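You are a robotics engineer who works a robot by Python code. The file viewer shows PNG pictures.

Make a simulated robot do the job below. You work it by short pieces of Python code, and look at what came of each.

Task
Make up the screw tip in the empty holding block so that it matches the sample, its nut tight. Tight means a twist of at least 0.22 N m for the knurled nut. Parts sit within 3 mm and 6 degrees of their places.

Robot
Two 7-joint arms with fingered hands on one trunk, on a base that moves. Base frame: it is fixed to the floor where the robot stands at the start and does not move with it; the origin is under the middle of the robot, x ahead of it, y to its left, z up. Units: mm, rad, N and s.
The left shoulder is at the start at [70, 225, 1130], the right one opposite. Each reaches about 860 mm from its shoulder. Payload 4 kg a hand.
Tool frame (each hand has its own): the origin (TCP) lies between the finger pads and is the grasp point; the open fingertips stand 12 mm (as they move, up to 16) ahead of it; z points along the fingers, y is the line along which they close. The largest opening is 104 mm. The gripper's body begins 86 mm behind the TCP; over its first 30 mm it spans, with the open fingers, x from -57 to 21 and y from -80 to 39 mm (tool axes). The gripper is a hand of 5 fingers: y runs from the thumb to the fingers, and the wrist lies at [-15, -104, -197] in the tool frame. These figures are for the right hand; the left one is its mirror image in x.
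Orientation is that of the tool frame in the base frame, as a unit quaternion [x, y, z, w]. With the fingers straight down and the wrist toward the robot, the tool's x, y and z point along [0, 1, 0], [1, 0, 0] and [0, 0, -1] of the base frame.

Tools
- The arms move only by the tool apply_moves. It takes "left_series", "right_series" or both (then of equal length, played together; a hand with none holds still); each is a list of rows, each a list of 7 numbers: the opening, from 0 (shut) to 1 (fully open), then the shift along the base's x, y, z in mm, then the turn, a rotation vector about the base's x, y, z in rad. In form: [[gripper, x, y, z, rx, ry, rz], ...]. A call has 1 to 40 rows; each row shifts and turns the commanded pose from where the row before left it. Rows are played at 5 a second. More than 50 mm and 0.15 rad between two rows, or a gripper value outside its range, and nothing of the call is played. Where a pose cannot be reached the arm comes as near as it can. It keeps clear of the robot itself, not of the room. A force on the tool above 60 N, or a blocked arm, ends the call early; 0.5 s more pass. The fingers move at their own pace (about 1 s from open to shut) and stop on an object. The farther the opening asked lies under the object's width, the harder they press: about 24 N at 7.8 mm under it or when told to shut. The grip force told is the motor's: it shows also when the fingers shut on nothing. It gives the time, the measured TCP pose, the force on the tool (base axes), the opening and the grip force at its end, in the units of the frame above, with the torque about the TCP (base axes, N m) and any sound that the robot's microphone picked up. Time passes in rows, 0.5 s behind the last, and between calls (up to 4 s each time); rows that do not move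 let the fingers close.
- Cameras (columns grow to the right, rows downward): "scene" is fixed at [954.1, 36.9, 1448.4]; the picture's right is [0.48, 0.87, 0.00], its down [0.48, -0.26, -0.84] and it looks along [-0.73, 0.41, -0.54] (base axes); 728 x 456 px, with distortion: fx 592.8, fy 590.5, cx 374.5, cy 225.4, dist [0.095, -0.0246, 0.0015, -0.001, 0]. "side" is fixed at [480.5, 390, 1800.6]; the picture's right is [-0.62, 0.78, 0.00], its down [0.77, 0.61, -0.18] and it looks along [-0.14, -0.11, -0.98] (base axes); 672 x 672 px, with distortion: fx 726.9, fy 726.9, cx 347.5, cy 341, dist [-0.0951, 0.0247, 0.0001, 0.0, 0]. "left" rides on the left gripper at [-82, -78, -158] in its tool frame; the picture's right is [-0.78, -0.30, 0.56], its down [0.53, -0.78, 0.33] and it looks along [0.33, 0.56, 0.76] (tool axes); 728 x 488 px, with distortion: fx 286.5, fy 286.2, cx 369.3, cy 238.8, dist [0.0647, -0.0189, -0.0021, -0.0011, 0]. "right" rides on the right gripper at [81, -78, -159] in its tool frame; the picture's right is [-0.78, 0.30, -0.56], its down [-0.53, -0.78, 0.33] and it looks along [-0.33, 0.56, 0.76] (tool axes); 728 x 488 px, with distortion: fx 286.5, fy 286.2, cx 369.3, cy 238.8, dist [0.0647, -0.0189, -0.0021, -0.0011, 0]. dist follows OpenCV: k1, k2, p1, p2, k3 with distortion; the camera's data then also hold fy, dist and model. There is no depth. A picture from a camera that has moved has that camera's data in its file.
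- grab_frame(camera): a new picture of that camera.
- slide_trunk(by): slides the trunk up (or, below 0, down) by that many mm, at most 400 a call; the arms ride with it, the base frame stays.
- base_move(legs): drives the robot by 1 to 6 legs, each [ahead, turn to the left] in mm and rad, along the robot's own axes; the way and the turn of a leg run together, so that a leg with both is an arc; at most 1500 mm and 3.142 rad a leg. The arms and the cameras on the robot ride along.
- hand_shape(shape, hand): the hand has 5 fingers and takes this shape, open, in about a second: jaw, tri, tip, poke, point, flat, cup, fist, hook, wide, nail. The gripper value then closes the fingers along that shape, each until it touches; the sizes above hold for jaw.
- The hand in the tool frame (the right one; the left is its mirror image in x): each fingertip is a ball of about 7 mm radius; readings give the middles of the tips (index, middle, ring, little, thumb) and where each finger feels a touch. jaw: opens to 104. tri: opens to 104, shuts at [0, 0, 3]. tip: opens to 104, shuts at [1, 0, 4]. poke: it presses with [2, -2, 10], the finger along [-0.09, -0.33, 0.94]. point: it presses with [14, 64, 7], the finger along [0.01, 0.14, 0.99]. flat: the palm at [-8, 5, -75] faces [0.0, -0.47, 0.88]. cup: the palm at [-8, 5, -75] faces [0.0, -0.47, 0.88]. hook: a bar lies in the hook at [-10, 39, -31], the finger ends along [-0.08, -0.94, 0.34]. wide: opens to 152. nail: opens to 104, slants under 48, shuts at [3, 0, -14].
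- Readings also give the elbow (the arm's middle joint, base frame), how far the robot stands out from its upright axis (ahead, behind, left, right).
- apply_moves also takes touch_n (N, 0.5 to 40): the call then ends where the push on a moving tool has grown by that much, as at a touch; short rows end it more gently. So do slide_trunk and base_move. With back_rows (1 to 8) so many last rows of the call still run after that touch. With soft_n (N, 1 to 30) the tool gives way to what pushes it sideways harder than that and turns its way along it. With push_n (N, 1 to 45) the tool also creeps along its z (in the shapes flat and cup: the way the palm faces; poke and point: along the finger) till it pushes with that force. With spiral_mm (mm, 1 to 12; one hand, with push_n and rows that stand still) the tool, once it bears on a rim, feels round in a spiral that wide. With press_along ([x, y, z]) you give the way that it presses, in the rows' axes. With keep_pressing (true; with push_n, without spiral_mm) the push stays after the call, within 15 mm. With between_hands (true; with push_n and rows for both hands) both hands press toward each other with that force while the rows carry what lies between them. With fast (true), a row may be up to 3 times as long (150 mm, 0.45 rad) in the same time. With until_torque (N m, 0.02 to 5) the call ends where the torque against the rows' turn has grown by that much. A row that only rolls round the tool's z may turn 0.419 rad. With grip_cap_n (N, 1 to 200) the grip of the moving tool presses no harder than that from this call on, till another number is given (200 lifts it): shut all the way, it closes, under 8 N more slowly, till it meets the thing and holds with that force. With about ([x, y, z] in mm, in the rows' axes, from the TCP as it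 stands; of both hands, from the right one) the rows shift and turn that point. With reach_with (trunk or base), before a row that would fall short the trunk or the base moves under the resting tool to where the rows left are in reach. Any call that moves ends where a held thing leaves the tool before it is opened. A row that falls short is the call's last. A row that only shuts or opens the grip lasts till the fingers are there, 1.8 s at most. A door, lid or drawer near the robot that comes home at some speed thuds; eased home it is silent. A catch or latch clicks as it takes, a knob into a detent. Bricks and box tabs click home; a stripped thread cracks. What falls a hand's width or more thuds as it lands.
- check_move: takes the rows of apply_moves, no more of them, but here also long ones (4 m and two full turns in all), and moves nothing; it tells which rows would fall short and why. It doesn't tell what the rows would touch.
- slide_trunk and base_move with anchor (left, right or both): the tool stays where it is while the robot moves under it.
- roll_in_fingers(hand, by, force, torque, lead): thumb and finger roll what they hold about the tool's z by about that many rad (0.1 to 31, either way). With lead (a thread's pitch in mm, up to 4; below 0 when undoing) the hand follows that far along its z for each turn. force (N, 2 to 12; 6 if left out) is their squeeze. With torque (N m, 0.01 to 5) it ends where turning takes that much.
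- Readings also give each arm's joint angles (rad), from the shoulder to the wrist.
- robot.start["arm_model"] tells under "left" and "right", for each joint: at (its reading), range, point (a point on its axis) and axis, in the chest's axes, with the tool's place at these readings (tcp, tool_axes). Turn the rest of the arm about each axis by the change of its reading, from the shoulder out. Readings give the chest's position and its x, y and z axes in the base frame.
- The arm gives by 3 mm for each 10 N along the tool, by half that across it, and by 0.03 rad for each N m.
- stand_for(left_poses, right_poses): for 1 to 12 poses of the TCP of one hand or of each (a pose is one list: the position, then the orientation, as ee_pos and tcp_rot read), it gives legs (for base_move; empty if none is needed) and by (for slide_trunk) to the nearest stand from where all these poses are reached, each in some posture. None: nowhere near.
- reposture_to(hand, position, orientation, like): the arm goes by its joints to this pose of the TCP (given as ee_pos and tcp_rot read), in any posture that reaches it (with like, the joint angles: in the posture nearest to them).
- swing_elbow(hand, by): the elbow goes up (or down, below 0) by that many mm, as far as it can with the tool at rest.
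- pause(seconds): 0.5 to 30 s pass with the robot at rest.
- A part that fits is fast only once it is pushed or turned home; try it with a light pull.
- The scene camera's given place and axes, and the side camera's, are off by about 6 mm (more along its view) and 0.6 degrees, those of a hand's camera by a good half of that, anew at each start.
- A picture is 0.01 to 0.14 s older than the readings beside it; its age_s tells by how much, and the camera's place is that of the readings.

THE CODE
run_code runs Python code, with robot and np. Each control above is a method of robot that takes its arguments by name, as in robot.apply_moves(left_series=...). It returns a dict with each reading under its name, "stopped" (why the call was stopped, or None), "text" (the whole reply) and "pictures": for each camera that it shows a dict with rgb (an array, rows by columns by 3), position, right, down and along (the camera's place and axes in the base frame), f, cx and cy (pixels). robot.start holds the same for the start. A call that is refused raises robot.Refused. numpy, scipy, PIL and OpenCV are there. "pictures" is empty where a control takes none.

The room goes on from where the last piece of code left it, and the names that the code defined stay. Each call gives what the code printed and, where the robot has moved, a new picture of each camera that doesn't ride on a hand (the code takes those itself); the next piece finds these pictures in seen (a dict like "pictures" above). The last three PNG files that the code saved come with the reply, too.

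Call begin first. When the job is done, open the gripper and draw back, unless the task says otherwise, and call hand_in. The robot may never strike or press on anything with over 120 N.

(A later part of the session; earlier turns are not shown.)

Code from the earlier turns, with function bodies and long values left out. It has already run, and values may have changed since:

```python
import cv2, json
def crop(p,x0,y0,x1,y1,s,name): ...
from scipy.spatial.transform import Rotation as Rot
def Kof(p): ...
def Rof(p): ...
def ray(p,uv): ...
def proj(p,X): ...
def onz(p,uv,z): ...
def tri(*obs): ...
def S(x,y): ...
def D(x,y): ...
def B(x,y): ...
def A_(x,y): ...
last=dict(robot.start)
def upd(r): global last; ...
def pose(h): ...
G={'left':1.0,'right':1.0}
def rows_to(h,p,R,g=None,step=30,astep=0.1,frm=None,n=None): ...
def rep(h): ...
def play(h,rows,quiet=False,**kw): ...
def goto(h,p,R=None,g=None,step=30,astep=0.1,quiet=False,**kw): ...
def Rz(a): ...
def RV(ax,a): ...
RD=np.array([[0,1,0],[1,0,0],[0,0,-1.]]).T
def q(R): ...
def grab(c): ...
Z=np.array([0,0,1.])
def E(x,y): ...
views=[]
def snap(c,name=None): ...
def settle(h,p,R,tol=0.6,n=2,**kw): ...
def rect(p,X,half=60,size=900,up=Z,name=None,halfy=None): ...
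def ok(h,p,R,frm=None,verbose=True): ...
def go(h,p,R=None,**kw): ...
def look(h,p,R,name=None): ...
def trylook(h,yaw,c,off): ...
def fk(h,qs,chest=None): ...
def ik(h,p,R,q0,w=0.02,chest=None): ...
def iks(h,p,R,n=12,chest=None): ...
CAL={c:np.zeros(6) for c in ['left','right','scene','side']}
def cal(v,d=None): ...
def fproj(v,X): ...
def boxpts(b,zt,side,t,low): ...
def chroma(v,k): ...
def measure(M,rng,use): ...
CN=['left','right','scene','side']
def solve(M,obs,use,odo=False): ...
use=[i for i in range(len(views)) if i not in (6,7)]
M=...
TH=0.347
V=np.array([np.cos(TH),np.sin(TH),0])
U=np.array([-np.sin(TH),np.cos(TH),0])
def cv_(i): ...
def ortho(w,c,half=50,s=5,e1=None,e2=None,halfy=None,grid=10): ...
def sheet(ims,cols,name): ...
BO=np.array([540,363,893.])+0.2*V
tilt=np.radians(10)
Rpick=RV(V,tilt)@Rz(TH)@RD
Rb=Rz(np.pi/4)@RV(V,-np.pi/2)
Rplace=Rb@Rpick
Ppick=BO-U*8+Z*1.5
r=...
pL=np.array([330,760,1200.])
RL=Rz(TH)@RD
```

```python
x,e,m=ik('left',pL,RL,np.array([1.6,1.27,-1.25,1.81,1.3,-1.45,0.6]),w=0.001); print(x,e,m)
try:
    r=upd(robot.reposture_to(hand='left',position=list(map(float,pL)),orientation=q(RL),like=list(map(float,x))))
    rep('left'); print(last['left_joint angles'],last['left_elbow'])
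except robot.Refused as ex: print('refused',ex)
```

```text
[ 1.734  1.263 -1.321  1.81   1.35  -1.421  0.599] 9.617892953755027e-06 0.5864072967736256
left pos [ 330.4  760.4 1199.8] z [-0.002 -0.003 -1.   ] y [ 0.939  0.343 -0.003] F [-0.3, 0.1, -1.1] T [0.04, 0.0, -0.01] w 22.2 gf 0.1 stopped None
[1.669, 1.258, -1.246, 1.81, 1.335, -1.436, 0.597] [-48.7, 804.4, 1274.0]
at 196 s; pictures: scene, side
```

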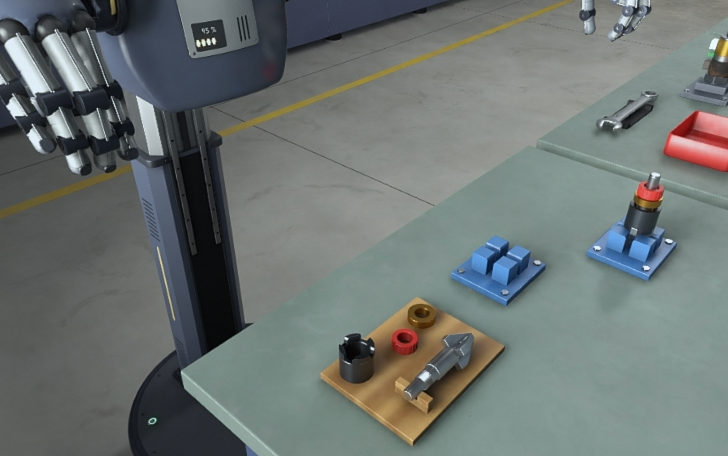

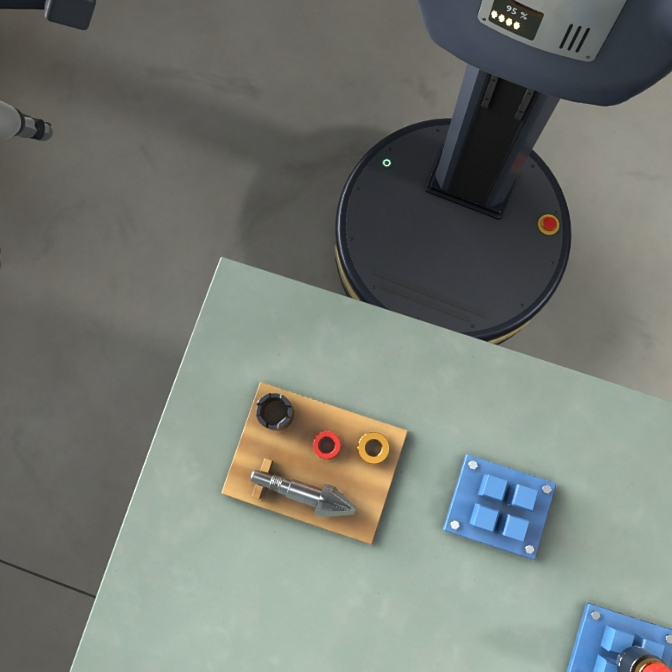

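```python
go('left',[520,540,1080],Rz(TH)@RD); print(last['left_joint angles'])
go('left',[540,545,895],Rz(TH)@RD); print(last['left_joint angles'])
r=play('left',[[G['left'],0,0,-1.5,0,0,0]]*22,touch_n=2.0); print(r['text'][:900])
go('left',[520,500,1060],Rpick); print(last['left_joint angles'])
go('left',[402.5,567.6,1060],Rplace); print(last['left_joint angles'],last['left_elbow'])
go('left',[402.5,567.6,1000],Rplace); print(last['left_joint angles'],last['left_elbow'])
print(robot.check_move(left_series=rows_to('left',[402.5,567.6,945],Rplace))['text'])
print(fk('left',last['left_joint angles'])[2])
snap('left','a.png');
```

```text
left pos [ 516.1  540.1 1080.2] z [-0.001  0.006 -1.   ] y [0.939 0.343 0.001] F [0.7, -0.3, -0.4] T [0.01, -0.02, 0.0] w 22.2 gf 0.0 stopped None
[1.532, 0.52, -1.44, 1.506, 0.965, -1.356, 1.075]
left pos [545.1 546.5 891.8] z [ 0.006  0.001 -1.   ] y [0.943 0.333 0.006] F [0.0, -0.5, 0.6] T [-0.02, -0.05, -0.05] w 22.2 gf 0.0 stopped None
[1.229, 0.41, -1.539, 1.22, 0.721, -1.002, 1.117]
left pos [542.6 545.6 872.3] z [ 0.006 -0.002 -1.   ] y [0.943 0.332 0.005] F [0.1, -0.2, 0.3] T [0.03, -0.01, 0.02] w 22.3 gf 0.0 stopped stopped in row 17 (left hand): the force on the tool changed by as much as was asked; the commanded pose now lies on the row's line, as far along as the tool got
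time: 204.8
left_ee_pos: [542.6, 545.6, 872.3]
left_tcp_rot: [0.578, 0.816, 0.001, 0.003]
left_force: [0.1, -0.2, 0.3]
left_torque: [0.03, -0.01, 0.02]
left_grip_width: 22.3
left_grasp_force: 0.0
left_shape: tri
left_fingertips: [[-9.6, 18.8, 4.1], [8.6, 18.2, 3.8], [25.2, -7.2, -54.8], [36.5, -8.2, -61.0], [0.6, -20.1, 2.5]]
left_joint angles: [1.21, 0.398, -1.566, 1.192, 0.705, -0.965, 1.138]
left_elbow: [172.2, 664.0, 1149.4]
right_ee_pos: [481.3, 38.7, 1253.8]
right_tcp_rot: [0.575, 0.818, 0.001, 0.001]
right_force: [1.0, -0.7, 0.2]
right_torque: [-0.01, 0.0, -0.05]
right_grip_width: 103.7
right_grasp_force: 0.0
right_shape: jaw
right_fingertips: [[6.0, 58.0, 3.0], [-10.5, 59.6, 3.9], [-27.5, 59.5, -0.3], [-43.3, 56.5, -19.5], [0.4, -59.0, 1.9]]
right_joint angles: [2.044, 1.319, -1.48, 1.953, -1.611, 1.491, -2.557]
right_elbow: [222.9, -232.2, 1306.1]
left joints allow a turn about 
left pos [ 520.7  502.4 1061.6] z [-0.061  0.162 -0.985] y [ 0.94   0.341 -0.002] F [-0.1, 0.1, 0.0] T [0.01, -0.01, 0.0] w 22.3 gf 0.1 stopped None
[1.525, 0.351, -1.504, 1.436, 0.871, -1.485, 1.101]
left pos [ 402.4  562.5 1059.9] z [ 0.892 -0.418 -0.173] y [ 0.424  0.906 -0.007] F [0.3, 0.4, 0.4] T [-0.02, 0.03, 0.0] w 22.3 gf 0.1 stopped None
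[0.426, 0.951, -0.918, 2.21, -0.475, -0.972, 2.89] [-60.0, 752.2, 1078.5]
left pos [401.2 570.6 997.6] z [ 0.89  -0.421 -0.172] y [0.428 0.904 0.003] F [-0.8, 0.4, -0.5] T [0.01, 0.02, 0.0] w 22.3 gf 0.0 stopped None
[0.173, 0.826, -0.738, 2.068, -0.661, -0.787, 2.892] [-93.5, 714.7, 1031.0]
every row is in reach
left fingertips at the last pose, as now bent (base frame): [[416.0, 581.0, 954.0], [413.0, 582.0, 936.0], [347.0, 585.0, 931.0], [340.0, 587.0, 921.0], [397.0, 547.0, 945.0]]
[[ -58.148  407.324 1258.893]
 [ -77.89   474.479 1258.897]
 [ -87.375  547.665 1192.741]
 [ -91.169  714.099 1031.354]
 [  -0.348  671.929 1016.357]
 [ 177.687  559.141 1016.731]
 [ 230.902  570.595 1009.016]]
at 212 s; pictures: scene, side, a.png
```

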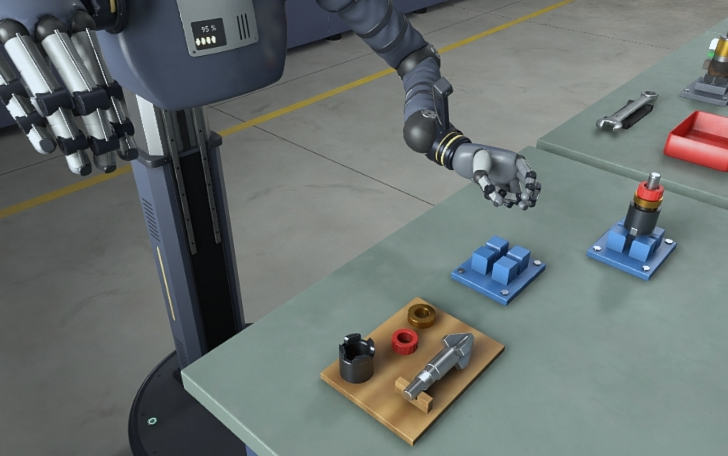

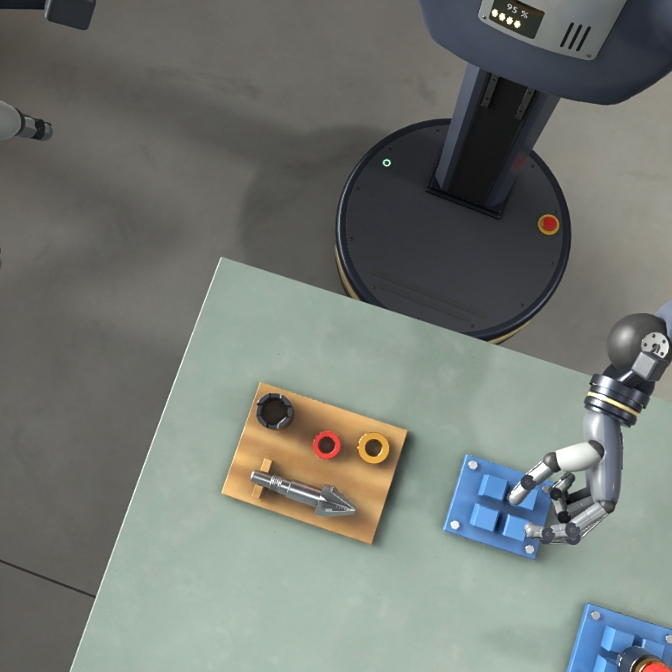

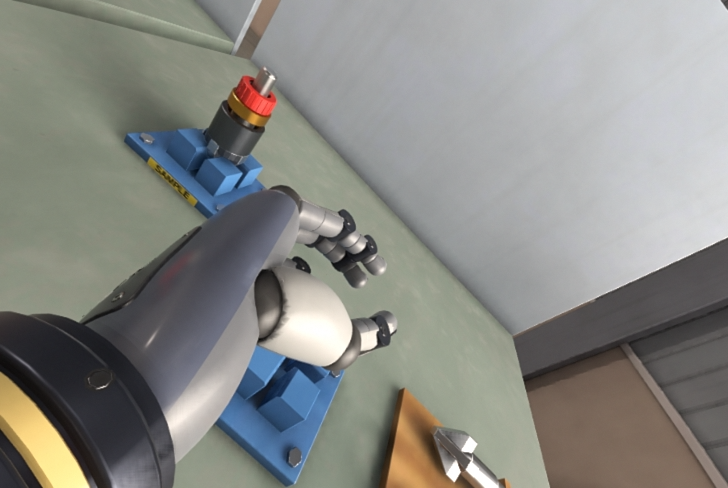

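```python
upd(robot.pause(seconds=1)); rep('left')
n1=len(views)
snap('left')
look('left',[330,560,1010],Rplace)
look('left',[350,660,1000],Rplace)
Rt=Rz(TH-0.3)@RV([0,1,0],-0.7)@RD
look('left',[400,650,985],Rt)
look('left',[470,480,985],Rt)
Rt=RV(V,-0.7)@Rz(TH)@RD
look('left',[420,600,1020],Rt)
go('left',[380,640,1120],Rz(TH)@RD)
for p_,Rt in [([470,200,1050],RV(V,0.8)@Rz(TH)@RD),([470,260,1000],Rz(TH+0.3)@RV([0,1,0],-0.6)@RD)]:
    if ok('right',p_,Rt): look('right',p_,Rt); print(last['right_joint angles'])
go('right',[480,40,1150],Rz(TH)@RD)
ims=[cv2.resize(v['rgb'],None,fx=.5,fy=.5,interpolation=cv2.INTER_AREA) for v in views[n1:]]
sheet(ims,3,'a.png')
use=use+list(range(n1,len(views)))
for rng in (8,4,3):
    obs=measure(M,rng,use); M,res,pv=solve(M,obs,use)
    print(rng,sum(map(len,res)),np.median(np.abs(np.concatenate(res))),M)
for c in CN: print(c,CAL[c])
for a,i in enumerate(use): print(i,views[i]['cam'],pv[a],[ (len(r),round(float(np.sqrt((r**2).mean())),2)) for o,r in zip(obs,res) if o[0]==i])
```

```text
left pos [401.2 570.4 997.6] z [ 0.891 -0.42  -0.172] y [0.427 0.904 0.002] F [0.2, -0.9, 0.2] T [-0.01, -0.01, 0.0] w 22.3 gf 0.1 stopped None
left pos [ 330.2  557.1 1009.3] z [ 0.891 -0.42  -0.172] y [0.427 0.904 0.002] F [0.0, -0.5, 0.5] T [-0.02, -0.01, -0.02] w 22.3 gf 0.0 stopped None
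left pos [ 348.   663.5 1000.8] z [ 0.893 -0.413 -0.176] y [0.42  0.907 0.   ] F [0.5, 0.4, -0.7] T [0.04, 0.0, 0.04] w 22.3 gf 0.1 stopped None
left pos [401.5 649.3 983.5] z [ 0.646  0.028 -0.763] y [0.762 0.038 0.646] F [0.4, 0.0, 0.1] T [0.0, -0.04, 0.04] w 22.3 gf 0.2 stopped None
left pos [469.  480.6 985.8] z [ 0.637  0.033 -0.77 ] y [0.769 0.036 0.638] F [0.4, 0.4, 0.6] T [0.0, -0.02, 0.04] w 22.3 gf 0.1 stopped None
left pos [ 421.5  597.4 1022.4] z [ 0.22  -0.603 -0.767] y [0.94  0.34  0.002] F [-0.3, -0.1, 0.1] T [0.0, 0.03, 0.02] w 22.3 gf 0.0 stopped None
left pos [ 378.8  641.4 1120.2] z [ 0.007 -0.    -1.   ] y [0.938 0.345 0.007] F [0.8, 0.5, 0.0] T [0.03, -0.01, 0.0] w 22.3 gf 0.1 stopped None
right pos [ 471.   200.7 1047.9] z [-0.242  0.678 -0.694] y [0.94  0.34  0.004] F [-0.8, -1.3, -0.5] T [0.0, 0.03, -0.01] w 103.7 gf 0.1 stopped None
[1.403, 1.274, -1.67, 1.974, -1.484, 0.38, -2.377]
right pos [ 469.   261.2 1001.6] z [ 0.45   0.337 -0.827] y [0.661 0.497 0.562] F [0.7, 0.3, 0.3] T [0.0, 0.03, 0.03] w 103.7 gf 0.1 stopped None
[0.082, 0.38, -0.26, 2.211, -2.861, 0.911, -2.976]
right pos [ 478.3   35.7 1149.5] z [-0.     0.003 -1.   ] y [0.938 0.345 0.   ] F [-0.5, -0.1, -0.2] T [-0.01, 0.0, 0.02] w 103.7 gf 0.2 stopped None
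8 1694 0.25463416680207934 [502.456 349.183   0.348  75.033  99.984 870.063 402.536 567.315   0.345  49.883  59.844 871.054 861.564]
4 1764 0.22588849307750805 [502.362 349.229   0.348  74.998  99.952 870.216 402.576 567.297   0.346  50.028  59.966 870.507 861.844]
3 1785 0.2215328530357489 [502.297 349.237   0.348  74.986  99.94  870.239 402.519 567.317   0.346  50.025  59.951 870.531 861.786]
left [ 1.199 -1.682  3.394  2.62   3.774 -2.104]
right [ 0.585  0.327  7.075  3.394  2.34  -1.018]
scene [ 3.421  3.074 -4.475 12.856  2.605  5.219]
side [-1.275  1.388  2.496  2.178  2.308 -3.108]
0 left [-0.091  0.035  0.359  0.017  1.895 -0.186] [(26, 0.57), (60, 0.46)]
1 left [ 0.118 -0.255 -0.048 -0.949 -0.614  0.525] [(47, 0.33), (29, 0.53)]
2 left [-0.037 -0.21   0.018 -0.641 -0.015  0.172] [(42, 0.27), (12, 0.57)]
3 left [ 0.265 -0.158 -0.214  0.053 -0.752  0.477] [(9, 0.84), (60, 0.5)]
4 left [-0.318  0.334  0.16   1.027  2.282 -0.24 ] [(59, 0.84)]
5 left [-0.177  0.082 -0.147  0.286  0.313  0.031] [(36, 0.28), (59, 0.39)]
8 right [ 0.162  0.275  0.221  0.906 -1.601  0.5  ] [(56, 0.27)]
9 right [-0.215 -0.346  0.037 -1.049  0.719 -0.732] [(56, 0.31), (5, 0.17)]
10 right [-0.188  0.02   0.352  0.131  0.069  0.113] [(51, 0.44), (8, 0.17)]
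11 right [-0.071  0.099 -0.052  0.452  0.286  0.002] [(53, 0.21)]
12 right [-0.029 -0.088 -0.422 -0.361  0.675 -0.28 ] [(58, 0.3), (19, 0.3)]
13 right [ 0.043 -0.083  0.39  -0.239 -0.476 -0.061] [(56, 0.67)]
14 right [-0.164  0.059 -0.58   0.065  2.502  0.005] [(46, 0.33)]
15 right [ 0.522  0.026 -0.073  0.293 -1.381 -0.007] [(40, 0.59), (48, 0.39)]
16 left [-0.196 -0.071  0.169  0.003  1.892 -0.168] [(11, 0.93), (60, 0.47)]
17 left [ 0.243 -0.096 -0.018 -0.153 -0.628  0.334] [(59, 0.85)]
18 left [-0.146 -0.075  0.043 -0.403  0.401 -0.372] [(39, 0.3), (59, 0.29)]
19 left [-0.012  0.169 -0.138  0.528 -0.257 -0.634] [(39, 0.32), (40, 0.4)]
20 scene [ 0.007  0.007 -0.005  0.079  0.025  0.046] [(55, 0.2)]
21 side [-0.003  0.003  0.003  0.021  0.022 -0.03 ] [(60, 0.31), (49, 0.54)]
23 left [-0.007 -0.186  0.145 -0.887 -0.046 -0.113] [(8, 0.34), (17, 0.28)]
24 left [ 0.023  0.034 -0.055  0.143 -0.146  0.201] [(12, 0.4), (7, 0.34)]
25 left [ 0.009 -0.159  0.157 -1.21  -0.023  0.049] [(11, 0.32), (20, 0.79)]
26 left [ 0.47   0.568 -0.095  0.825 -0.948 -0.293] [(11, 0.2), (26, 0.64)]
27 left [-0.306  0.052 -0.006  0.025  0.506 -0.163] [(20, 0.45), (10, 0.22)]
28 left [ 0.456  0.242 -0.22   2.936 -1.737  0.298] [(45, 0.52), (42, 0.91)]
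29 right [ 0.027 -0.001  0.059 -0.027 -0.237  0.053] [(41, 0.43), (48, 0.75)]
30 right [ 0.118 -0.006 -0.081 -0.125 -0.013  0.279] [(45, 0.37), (16, 0.45)]
at 238 s; pictures: scene, side, a.png
```

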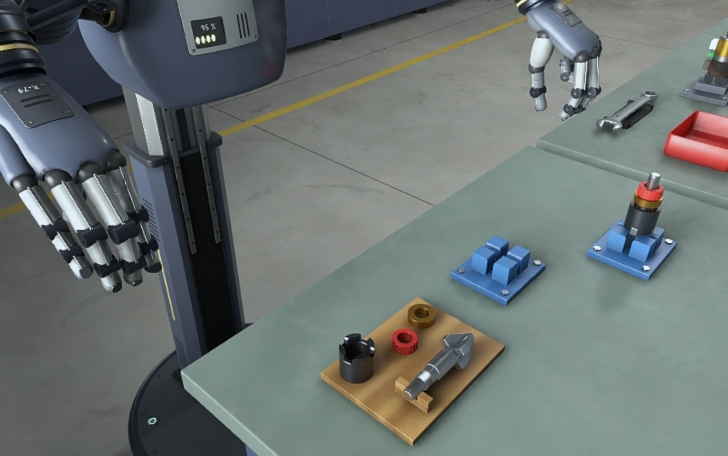

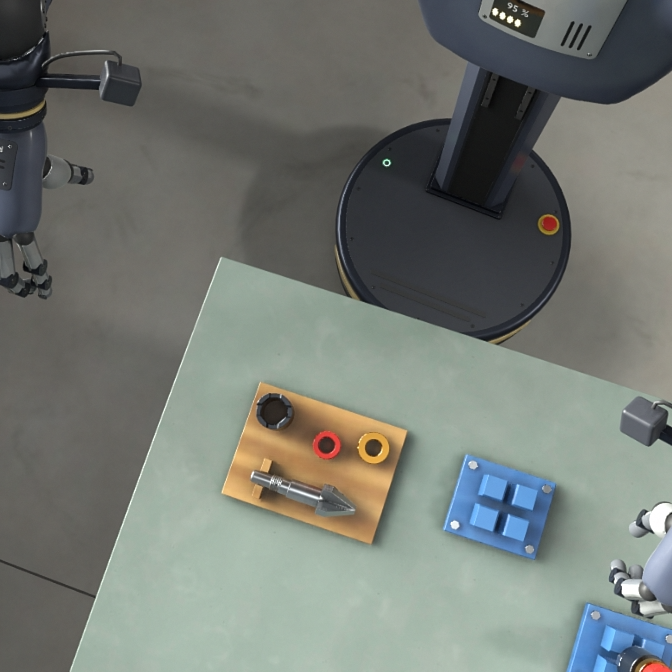

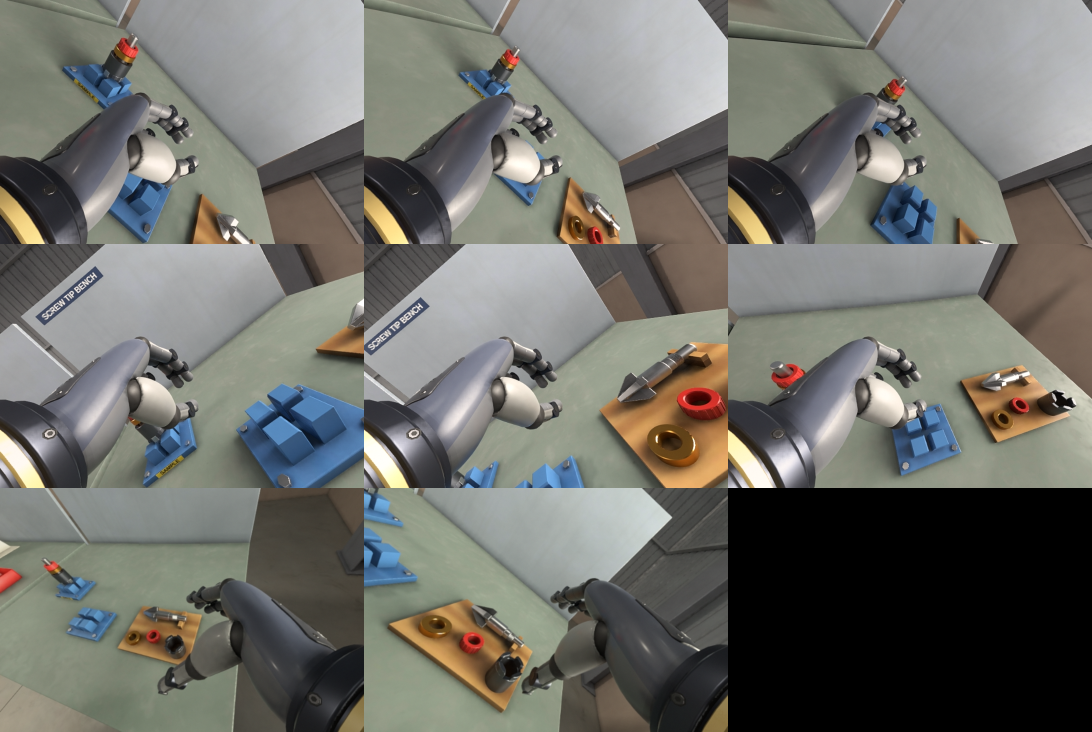

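```python
PV={i:pv[a] for a,i in enumerate(use)}
BC=np.array([402.55,567.3,902.4]); BO=np.array([540.2,362.8,889.3])
sheet([ortho(cv_(i),BO,80,5,halfy=30) for i in (1,2,10,11,27,21)],2,'c.png')
def fine(h,p,R,tol=0.5,n=4,**kw):
    p=np.array(p,float)
    for i in range(n):
        upd(robot.pause(seconds=0.5))
        p1,R1=pose(h)
        if np.linalg.norm(p1-p)<tol and np.linalg.norm(Rot.from_matrix(R@R1.T).as_rotvec())<0.005: break
        goto(h,p,R,quiet=True,**kw)
    rep(h)
Ppick=BO-U*7+Z*1.8
go('left',Ppick+Z*120,Rpick,g=0.45)
go('left',Ppick+Z*35,Rpick,step=15)
fine('left',Ppick+Z*35,Rpick)
print(last['left_fingertips'],last['left_joint angles'])
snap('left','a.png');
```

```text
left pos [ 545.6  357.4 1010.5] z [-0.06   0.164 -0.985] y [ 0.941  0.338 -0.001] F [-0.1, -0.7, 0.4] T [-0.04, -0.01, 0.03] w 44.8 gf 0.1 stopped None
left pos [539.8 353.7 926.9] z [-0.06   0.164 -0.985] y [ 0.941  0.338 -0.001] F [0.0, 0.2, -0.4] T [-0.01, 0.01, 0.01] w 44.8 gf 0.1 stopped None
left pos [543.5 356.1 927.2] z [-0.055  0.162 -0.985] y [0.939 0.345 0.005] F [-0.3, 0.7, -0.1] T [0.01, 0.0, -0.01] w 44.8 gf 0.0 stopped None
[[-8.9, 31.1, 4.1], [8.9, 30.3, 3.8], [25.2, -7.2, -54.8], [36.5, -8.2, -61.0], [0.3, -31.0, 3.2]] [1.272, -0.072, -1.555, 1.058, 0.62, -1.395, 1.25]
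at 247 s; pictures: scene, side, c.png, a.png
```

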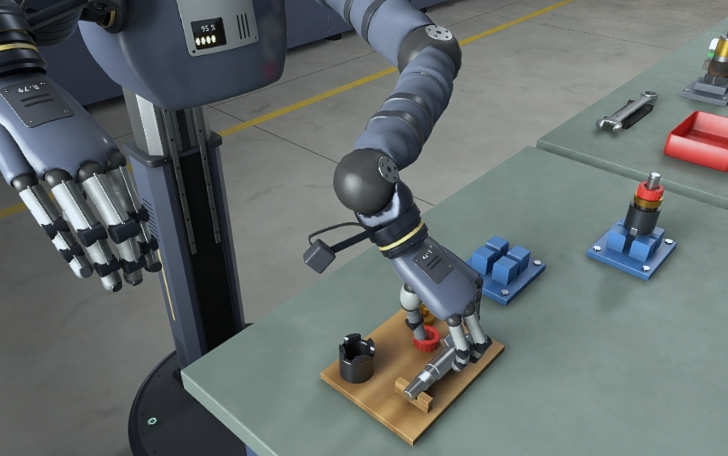

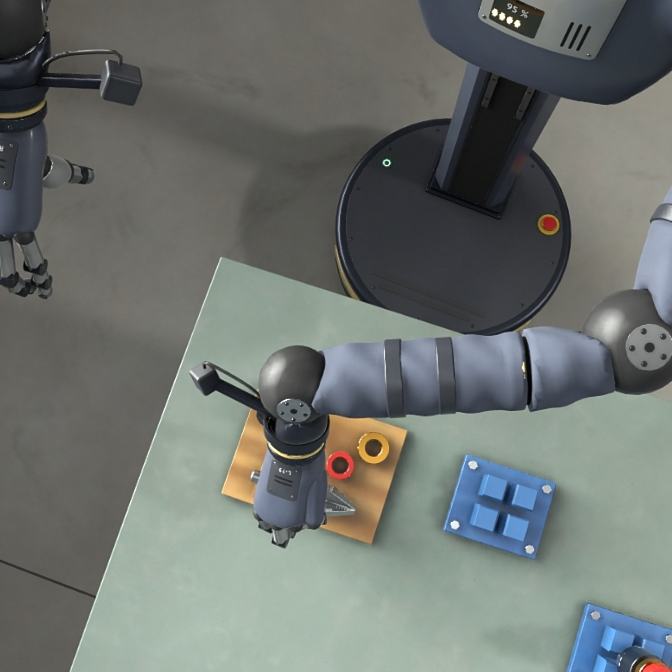

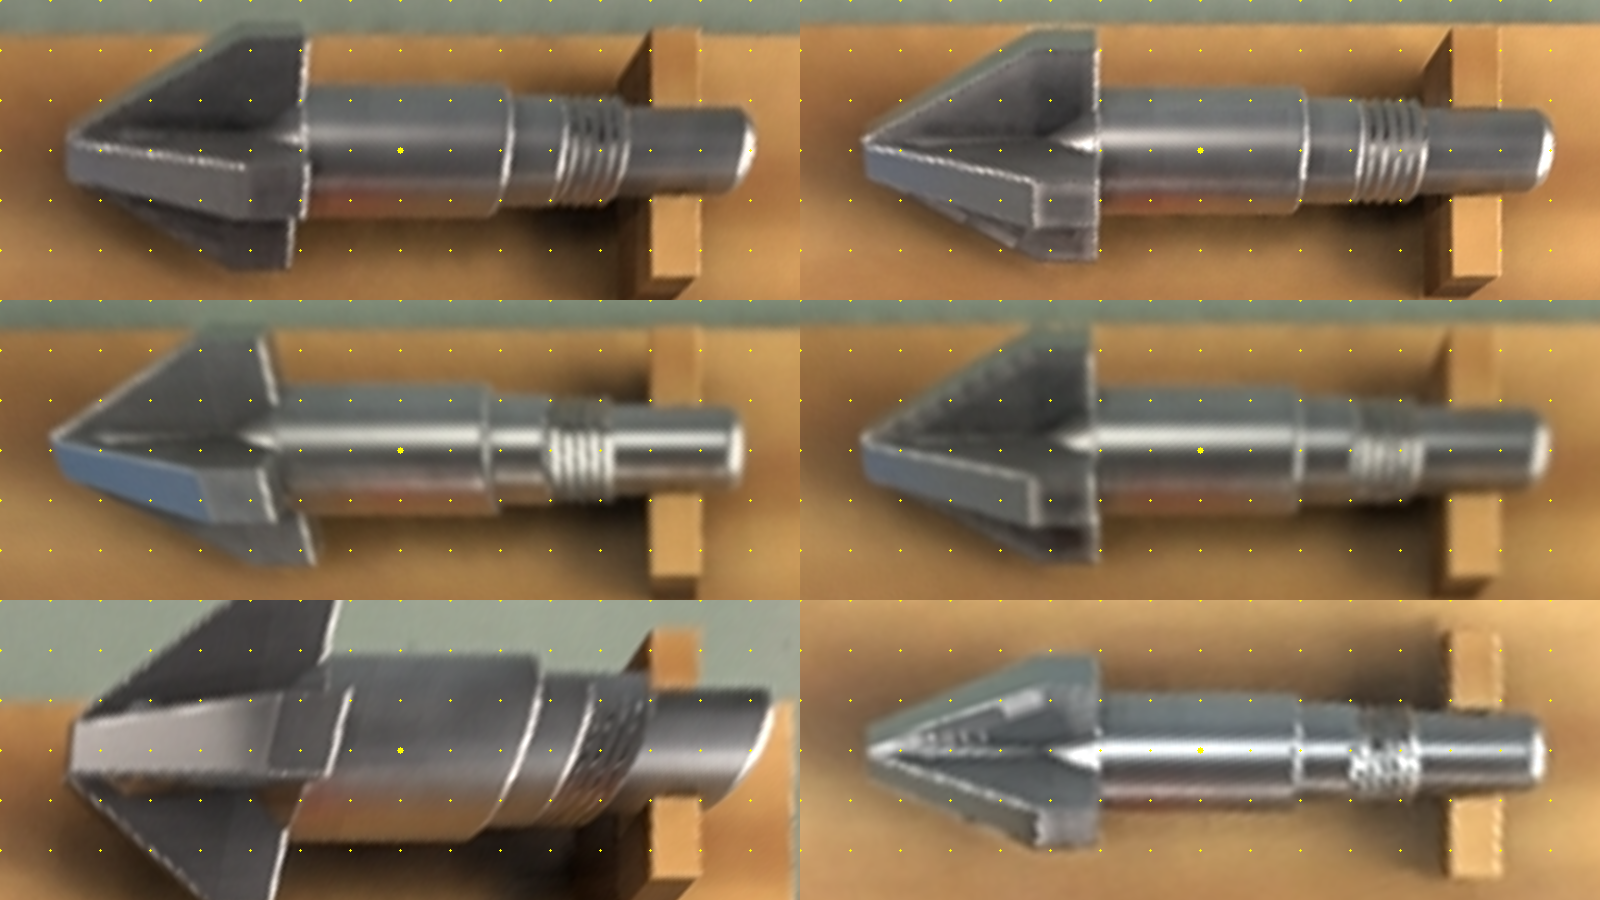

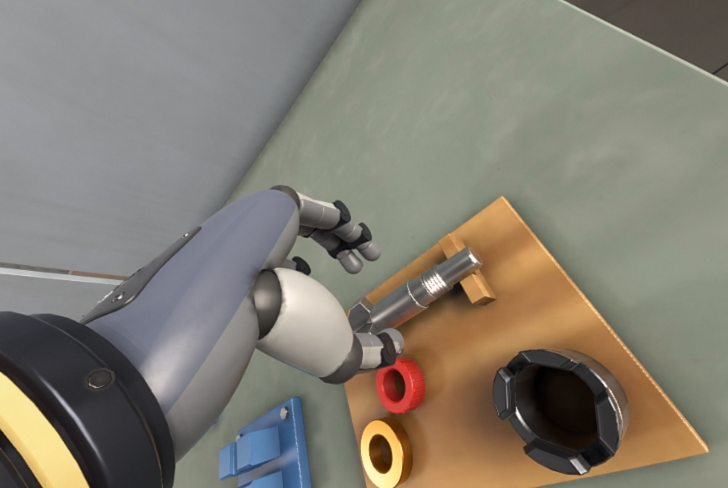

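```python
def fixed(c):
    v=dict(grab(c)); v['cam']=c; return cal(v)
s1=fixed('side'); s2=fixed('scene'); lv=cal(views[-1])
TCc=np.array([502.3,349.2,888.])
sheet([ortho(w,TCc,100,3.5,halfy=80) for w in (cv_(21),s1,cv_(11),lv)],2,'a.png')
crop(s2,310,280,520,450,5,'b.png')
print(last['left_fingertips'],last['time'])
```

```text
[[-8.9, 31.1, 4.1], [8.9, 30.3, 3.8], [25.2, -7.2, -54.8], [36.5, -8.2, -61.0], [0.3, -31.0, 3.2]] 246.6
at 247 s; pictures: a.png, b.png
```

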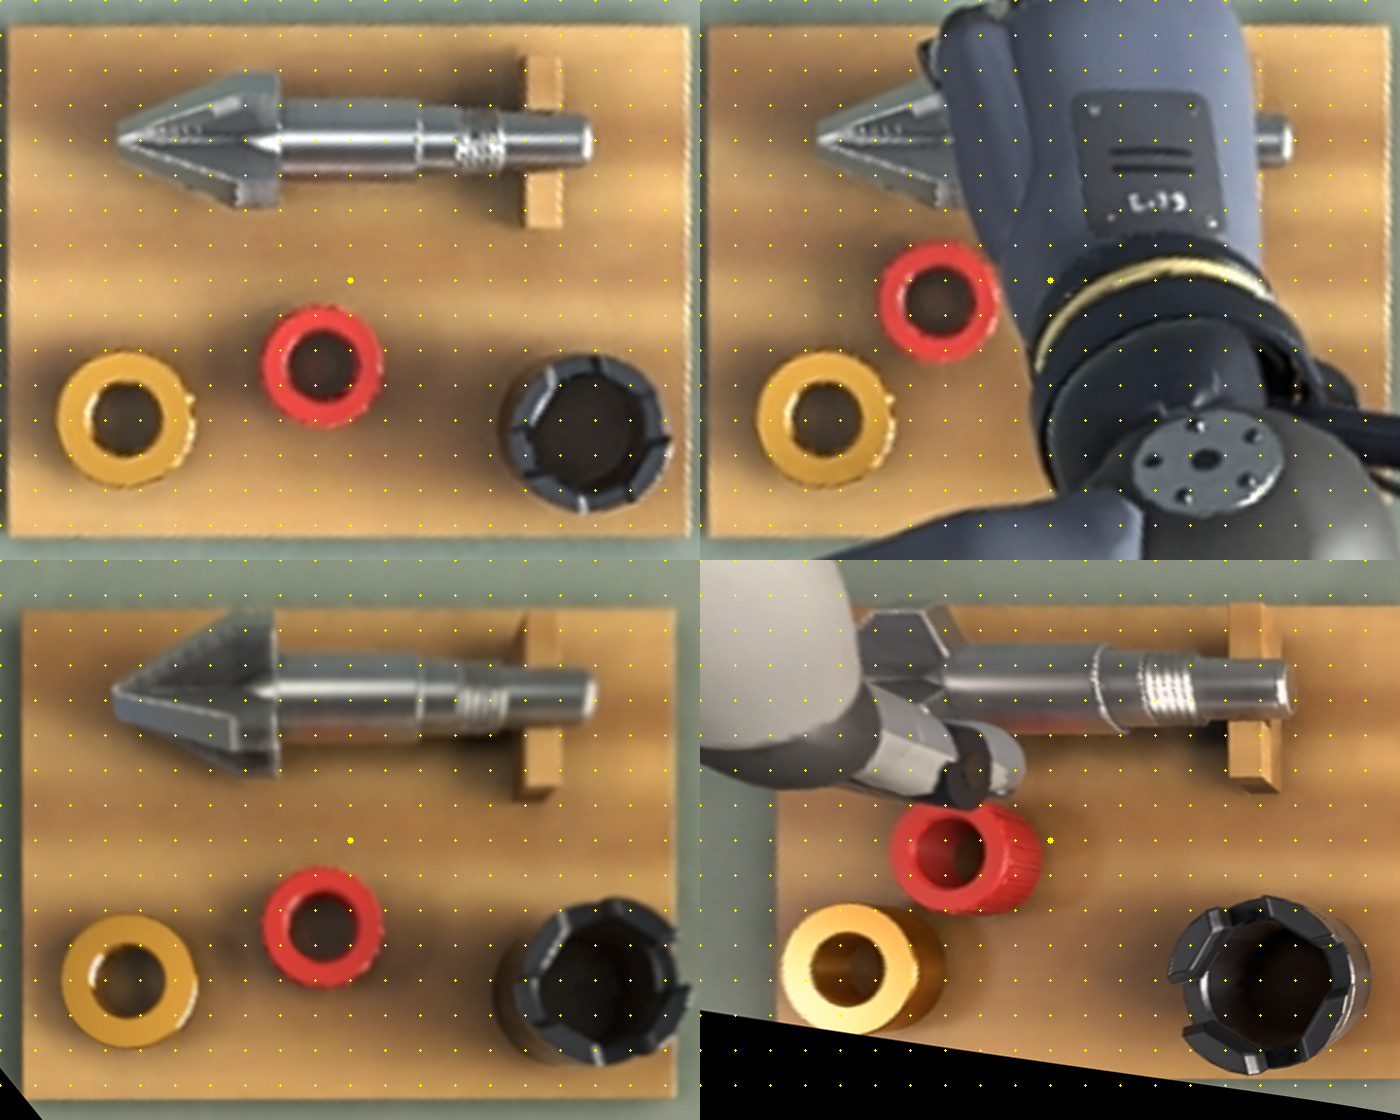

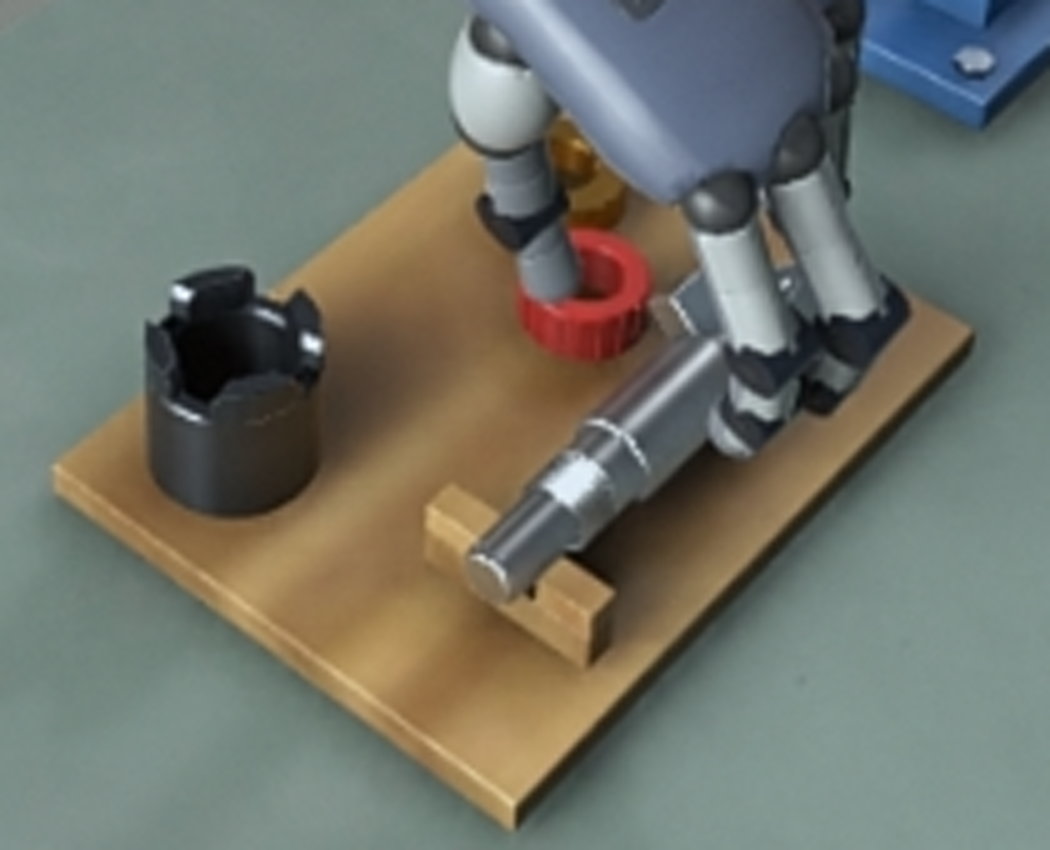

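```python
r=goto('left',Ppick,Rpick,step=5,touch_n=4)
fine('left',Ppick,Rpick,n=2)
snap('left','a.png');
r=play('left',[[0.3,0,0,0,0,0,0]]*2)
r=play('left',[[0.0,0,0,0,0,0,0]]*4); print(r['text'])
snap('left','b.png');
```

```text
left pos [544.4 356.6 890.4] z [-0.063  0.166 -0.984] y [ 0.942  0.336 -0.004] F [-0.2, 0.0, 0.0] T [0.02, -0.04, -0.05] w 44.8 gf 0.0 stopped None
left pos [542.9 355.6 893.2] z [-0.061  0.152 -0.986] y [ 0.939  0.344 -0.005] F [-0.4, 0.7, 0.0] T [-0.01, 0.01, -0.02] w 44.8 gf 0.1 stopped None
left pos [542.8 355.8 893. ] z [-0.061  0.152 -0.986] y [ 0.939  0.344 -0.005] F [0.0, -0.2, 0.0] T [0.01, -0.03, 0.01] w 31.1 gf 0.0 stopped None
left pos [542.8 355.2 891.3] z [-0.061  0.152 -0.986] y [ 0.939  0.344 -0.005] F [1.0, 0.8, -0.5] T [-0.01, -0.03, -0.01] w 17.8 gf 23.9 stopped None
time: 253.5
left_ee_pos: [542.8, 355.2, 891.3]
left_tcp_rot: [0.571, 0.817, 0.045, -0.069]
left_force: [1.0, 0.8, -0.5]
left_mean force: [0.4, 0.33, 0.07]
left_torque: [-0.01, -0.03, -0.01]
left_grip_width: 17.8
left_grasp_force: 23.9
left_shape: tri
left_fingertips: [[-8.9, 16.0, 4.6], [8.9, 15.6, 3.7], [25.0, -7.2, -63.1], [36.2, -8.5, -67.9], [-0.1, -15.6, 1.8]]
left_touch: [[-9.2, 11.8, 2.9], [8.4, 11.8, 3.1], -, -, [-0.5, -12.0, 1.6]]
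left_joint angles: [1.213, -0.089, -1.569, 0.993, 0.581, -1.332, 1.257]
left_elbow: [229.6, 513.1, 1146.2]
right_ee_pos: [478.0, 36.1, 1150.8]
right_tcp_rot: [0.572, 0.82, 0.002, -0.001]
right_force: [0.9, 0.0, -0.6]
right_mean force: [0.08, 0.03, -0.15]
right_torque: [0.0, 0.0, 0.01]
right_grip_width: 103.7
right_grasp_force: 0.1
right_shape: jaw
right_fingertips: [[6.0, 58.0, 3.0], [-10.5, 59.6, 3.9], [-27.5, 59.5, -0.3], [-43.3, 56.5, -19.5], [0.4, -59.0, 1.9]]
right_joint angles: [0.681, 1.129, -0.168, 2.107, -1.979, 1.665, -2.632]
right_elbow: [233.4, -211.5, 1160.9]
left joints allow a turn about the tool's z of: [1.571, -0.524]
trunk travel left (down, up): [-755.0, 185.0]
robot x, y, heading: [-84.2, 240.2, 0.284]
stands out: [687.0, 270.0, 308.0, 602.0]
chest position: [-81.4, 239.1, 1259.5]
chest axes: [[0.9594, 0.2819, -0.0003], [-0.2819, 0.9594, 0.0003], [0.0004, -0.0002, 1.0]]
stops so far: 1
at 254 s; pictures: scene, side, a.png, b.png
```

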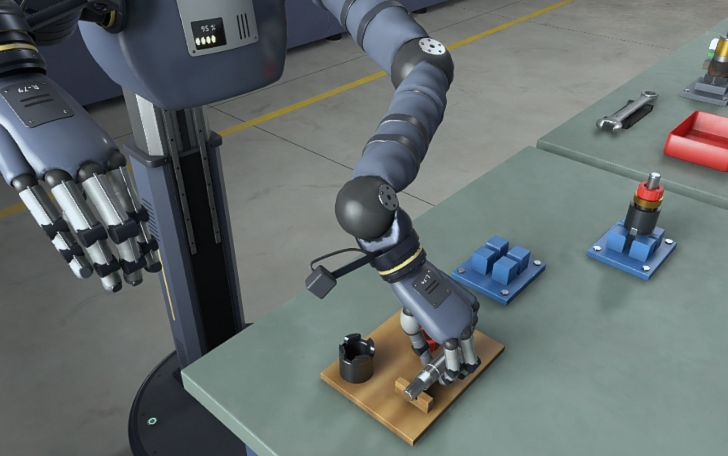

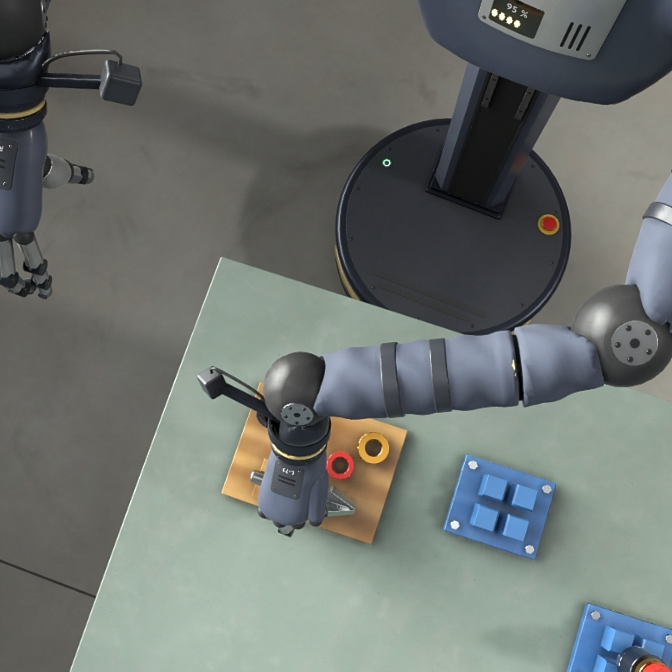

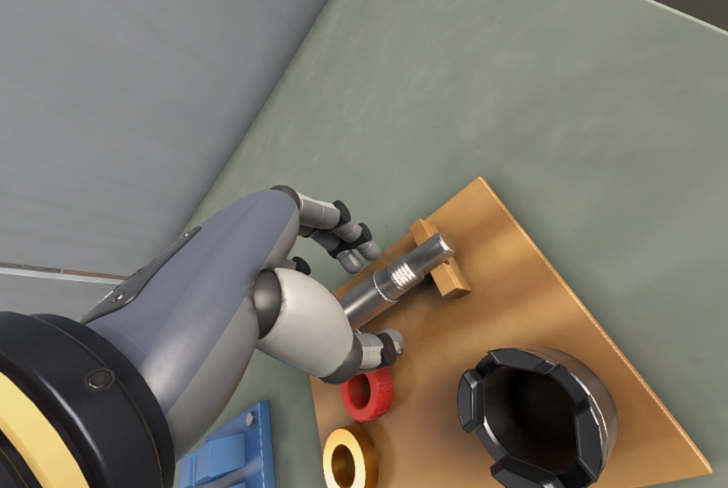

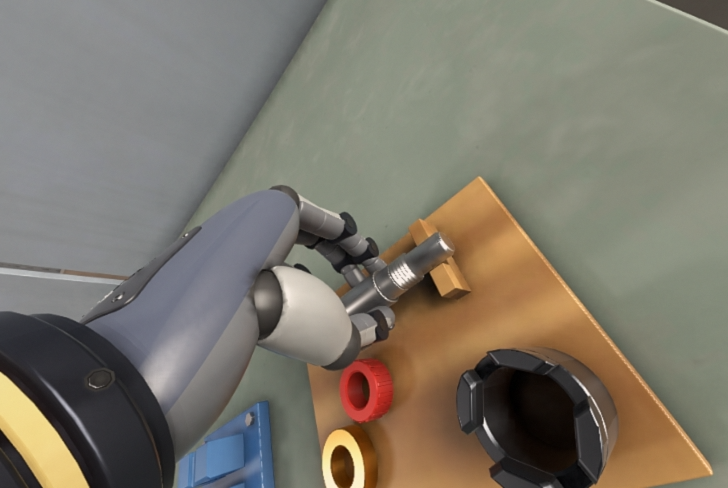

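```python
pg,Rg=pose('left')
# body frame: origin on axis at ortho 0, z toward stub, x,y along fins
zb=-U; xb=(V+Z)/np.sqrt(2); yb=np.cross(zb,xb)
Rbody=np.array([xb,yb,zb]).T
T_body=(Rg.T@(BO-pg),Rg.T@Rbody); print(T_body)
def circ(r,z,n=48):
    a=np.linspace(0,2*np.pi,n+1); return np.c_[r*np.cos(a),r*np.sin(a),np.full(n+1,z)]
def body_lines():
    L=[circ(11.5,-20.5),circ(11.5,20),circ(9.7,31),circ(9.7,44),circ(8,68),circ(6.5,69.5),np.array([[0,0,-67.],[0,0,69.5]])]
    for k in range(4):
        for s in (-4.7,4.7):
            L.append(np.array([[0,s,-20.5],[22,s,-20.5],[22,s,-32.5],[1,s,-67.]])@Rz(k*np.pi/2).T)
        L.append(np.array([[22,-4.7,-20.5],[22,4.7,-20.5]])@Rz(k*np.pi/2).T)
    return L
def overlay(w,lines,p,R,c=None,half=80,size=640,up=Z,col=(0,255,0)):
    c=p if c is None else c
    v=rect(w,c,half,size,up=up); im=v['rgb'].copy()
    for l in lines:
        uv=fproj(v,l@R.T+p)
        cv2.polylines(im,[np.round(uv*16).astype(np.int32)],False,col,1,cv2.LINE_AA,4)
    return im
def held(h,T):
    p,R=pose(h); return p+R@T[0],R@T[1]
lv0=cal(views[-1])
im0=overlay(lv0,body_lines(),*held('left',T_body))
play('left',[[0,0,0,3,0,0,0]]*4+[[0,0,0,8,0,0,0]]*8)
upd(robot.pause(seconds=1)); rep('left'); print(last['left_touch'],last.get('left_mean force'))
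lv=cal(snap('left'))
sheet([im0,overlay(lv,body_lines(),*held('left',T_body)),overlay(fixed('scene'),body_lines(),*held('left',T_body)),overlay(fixed('side'),body_lines(),*held('left',T_body),up=V)],2,'a.png')
```

```text
(array([7.594, 0.184, 3.29 ]), array([[ 0.114,  0.118, -0.986],
       [ 0.703, -0.711, -0.004],
       [-0.702, -0.693, -0.164]]))
left pos [541.9 353.5 967.6] z [-0.06   0.151 -0.987] y [ 0.939  0.344 -0.004] F [0.3, -0.1, -3.8] T [-0.05, -0.04, 0.02] w 17.0 gf 24.2 stopped None
left pos [541.4 353.9 967.8] z [-0.062  0.151 -0.987] y [ 0.939  0.344 -0.007] F [0.2, -0.2, -3.5] T [-0.02, 0.0, 0.0] w 17.0 gf 24.6 stopped None
[[-7.7, 12.4, 2.2], [8.5, 11.4, 5.9], None, None, [-0.1, -12.0, 3.2]] [-0.07, -0.1, -3.72]
at 257 s; pictures: scene, side, a.png
```

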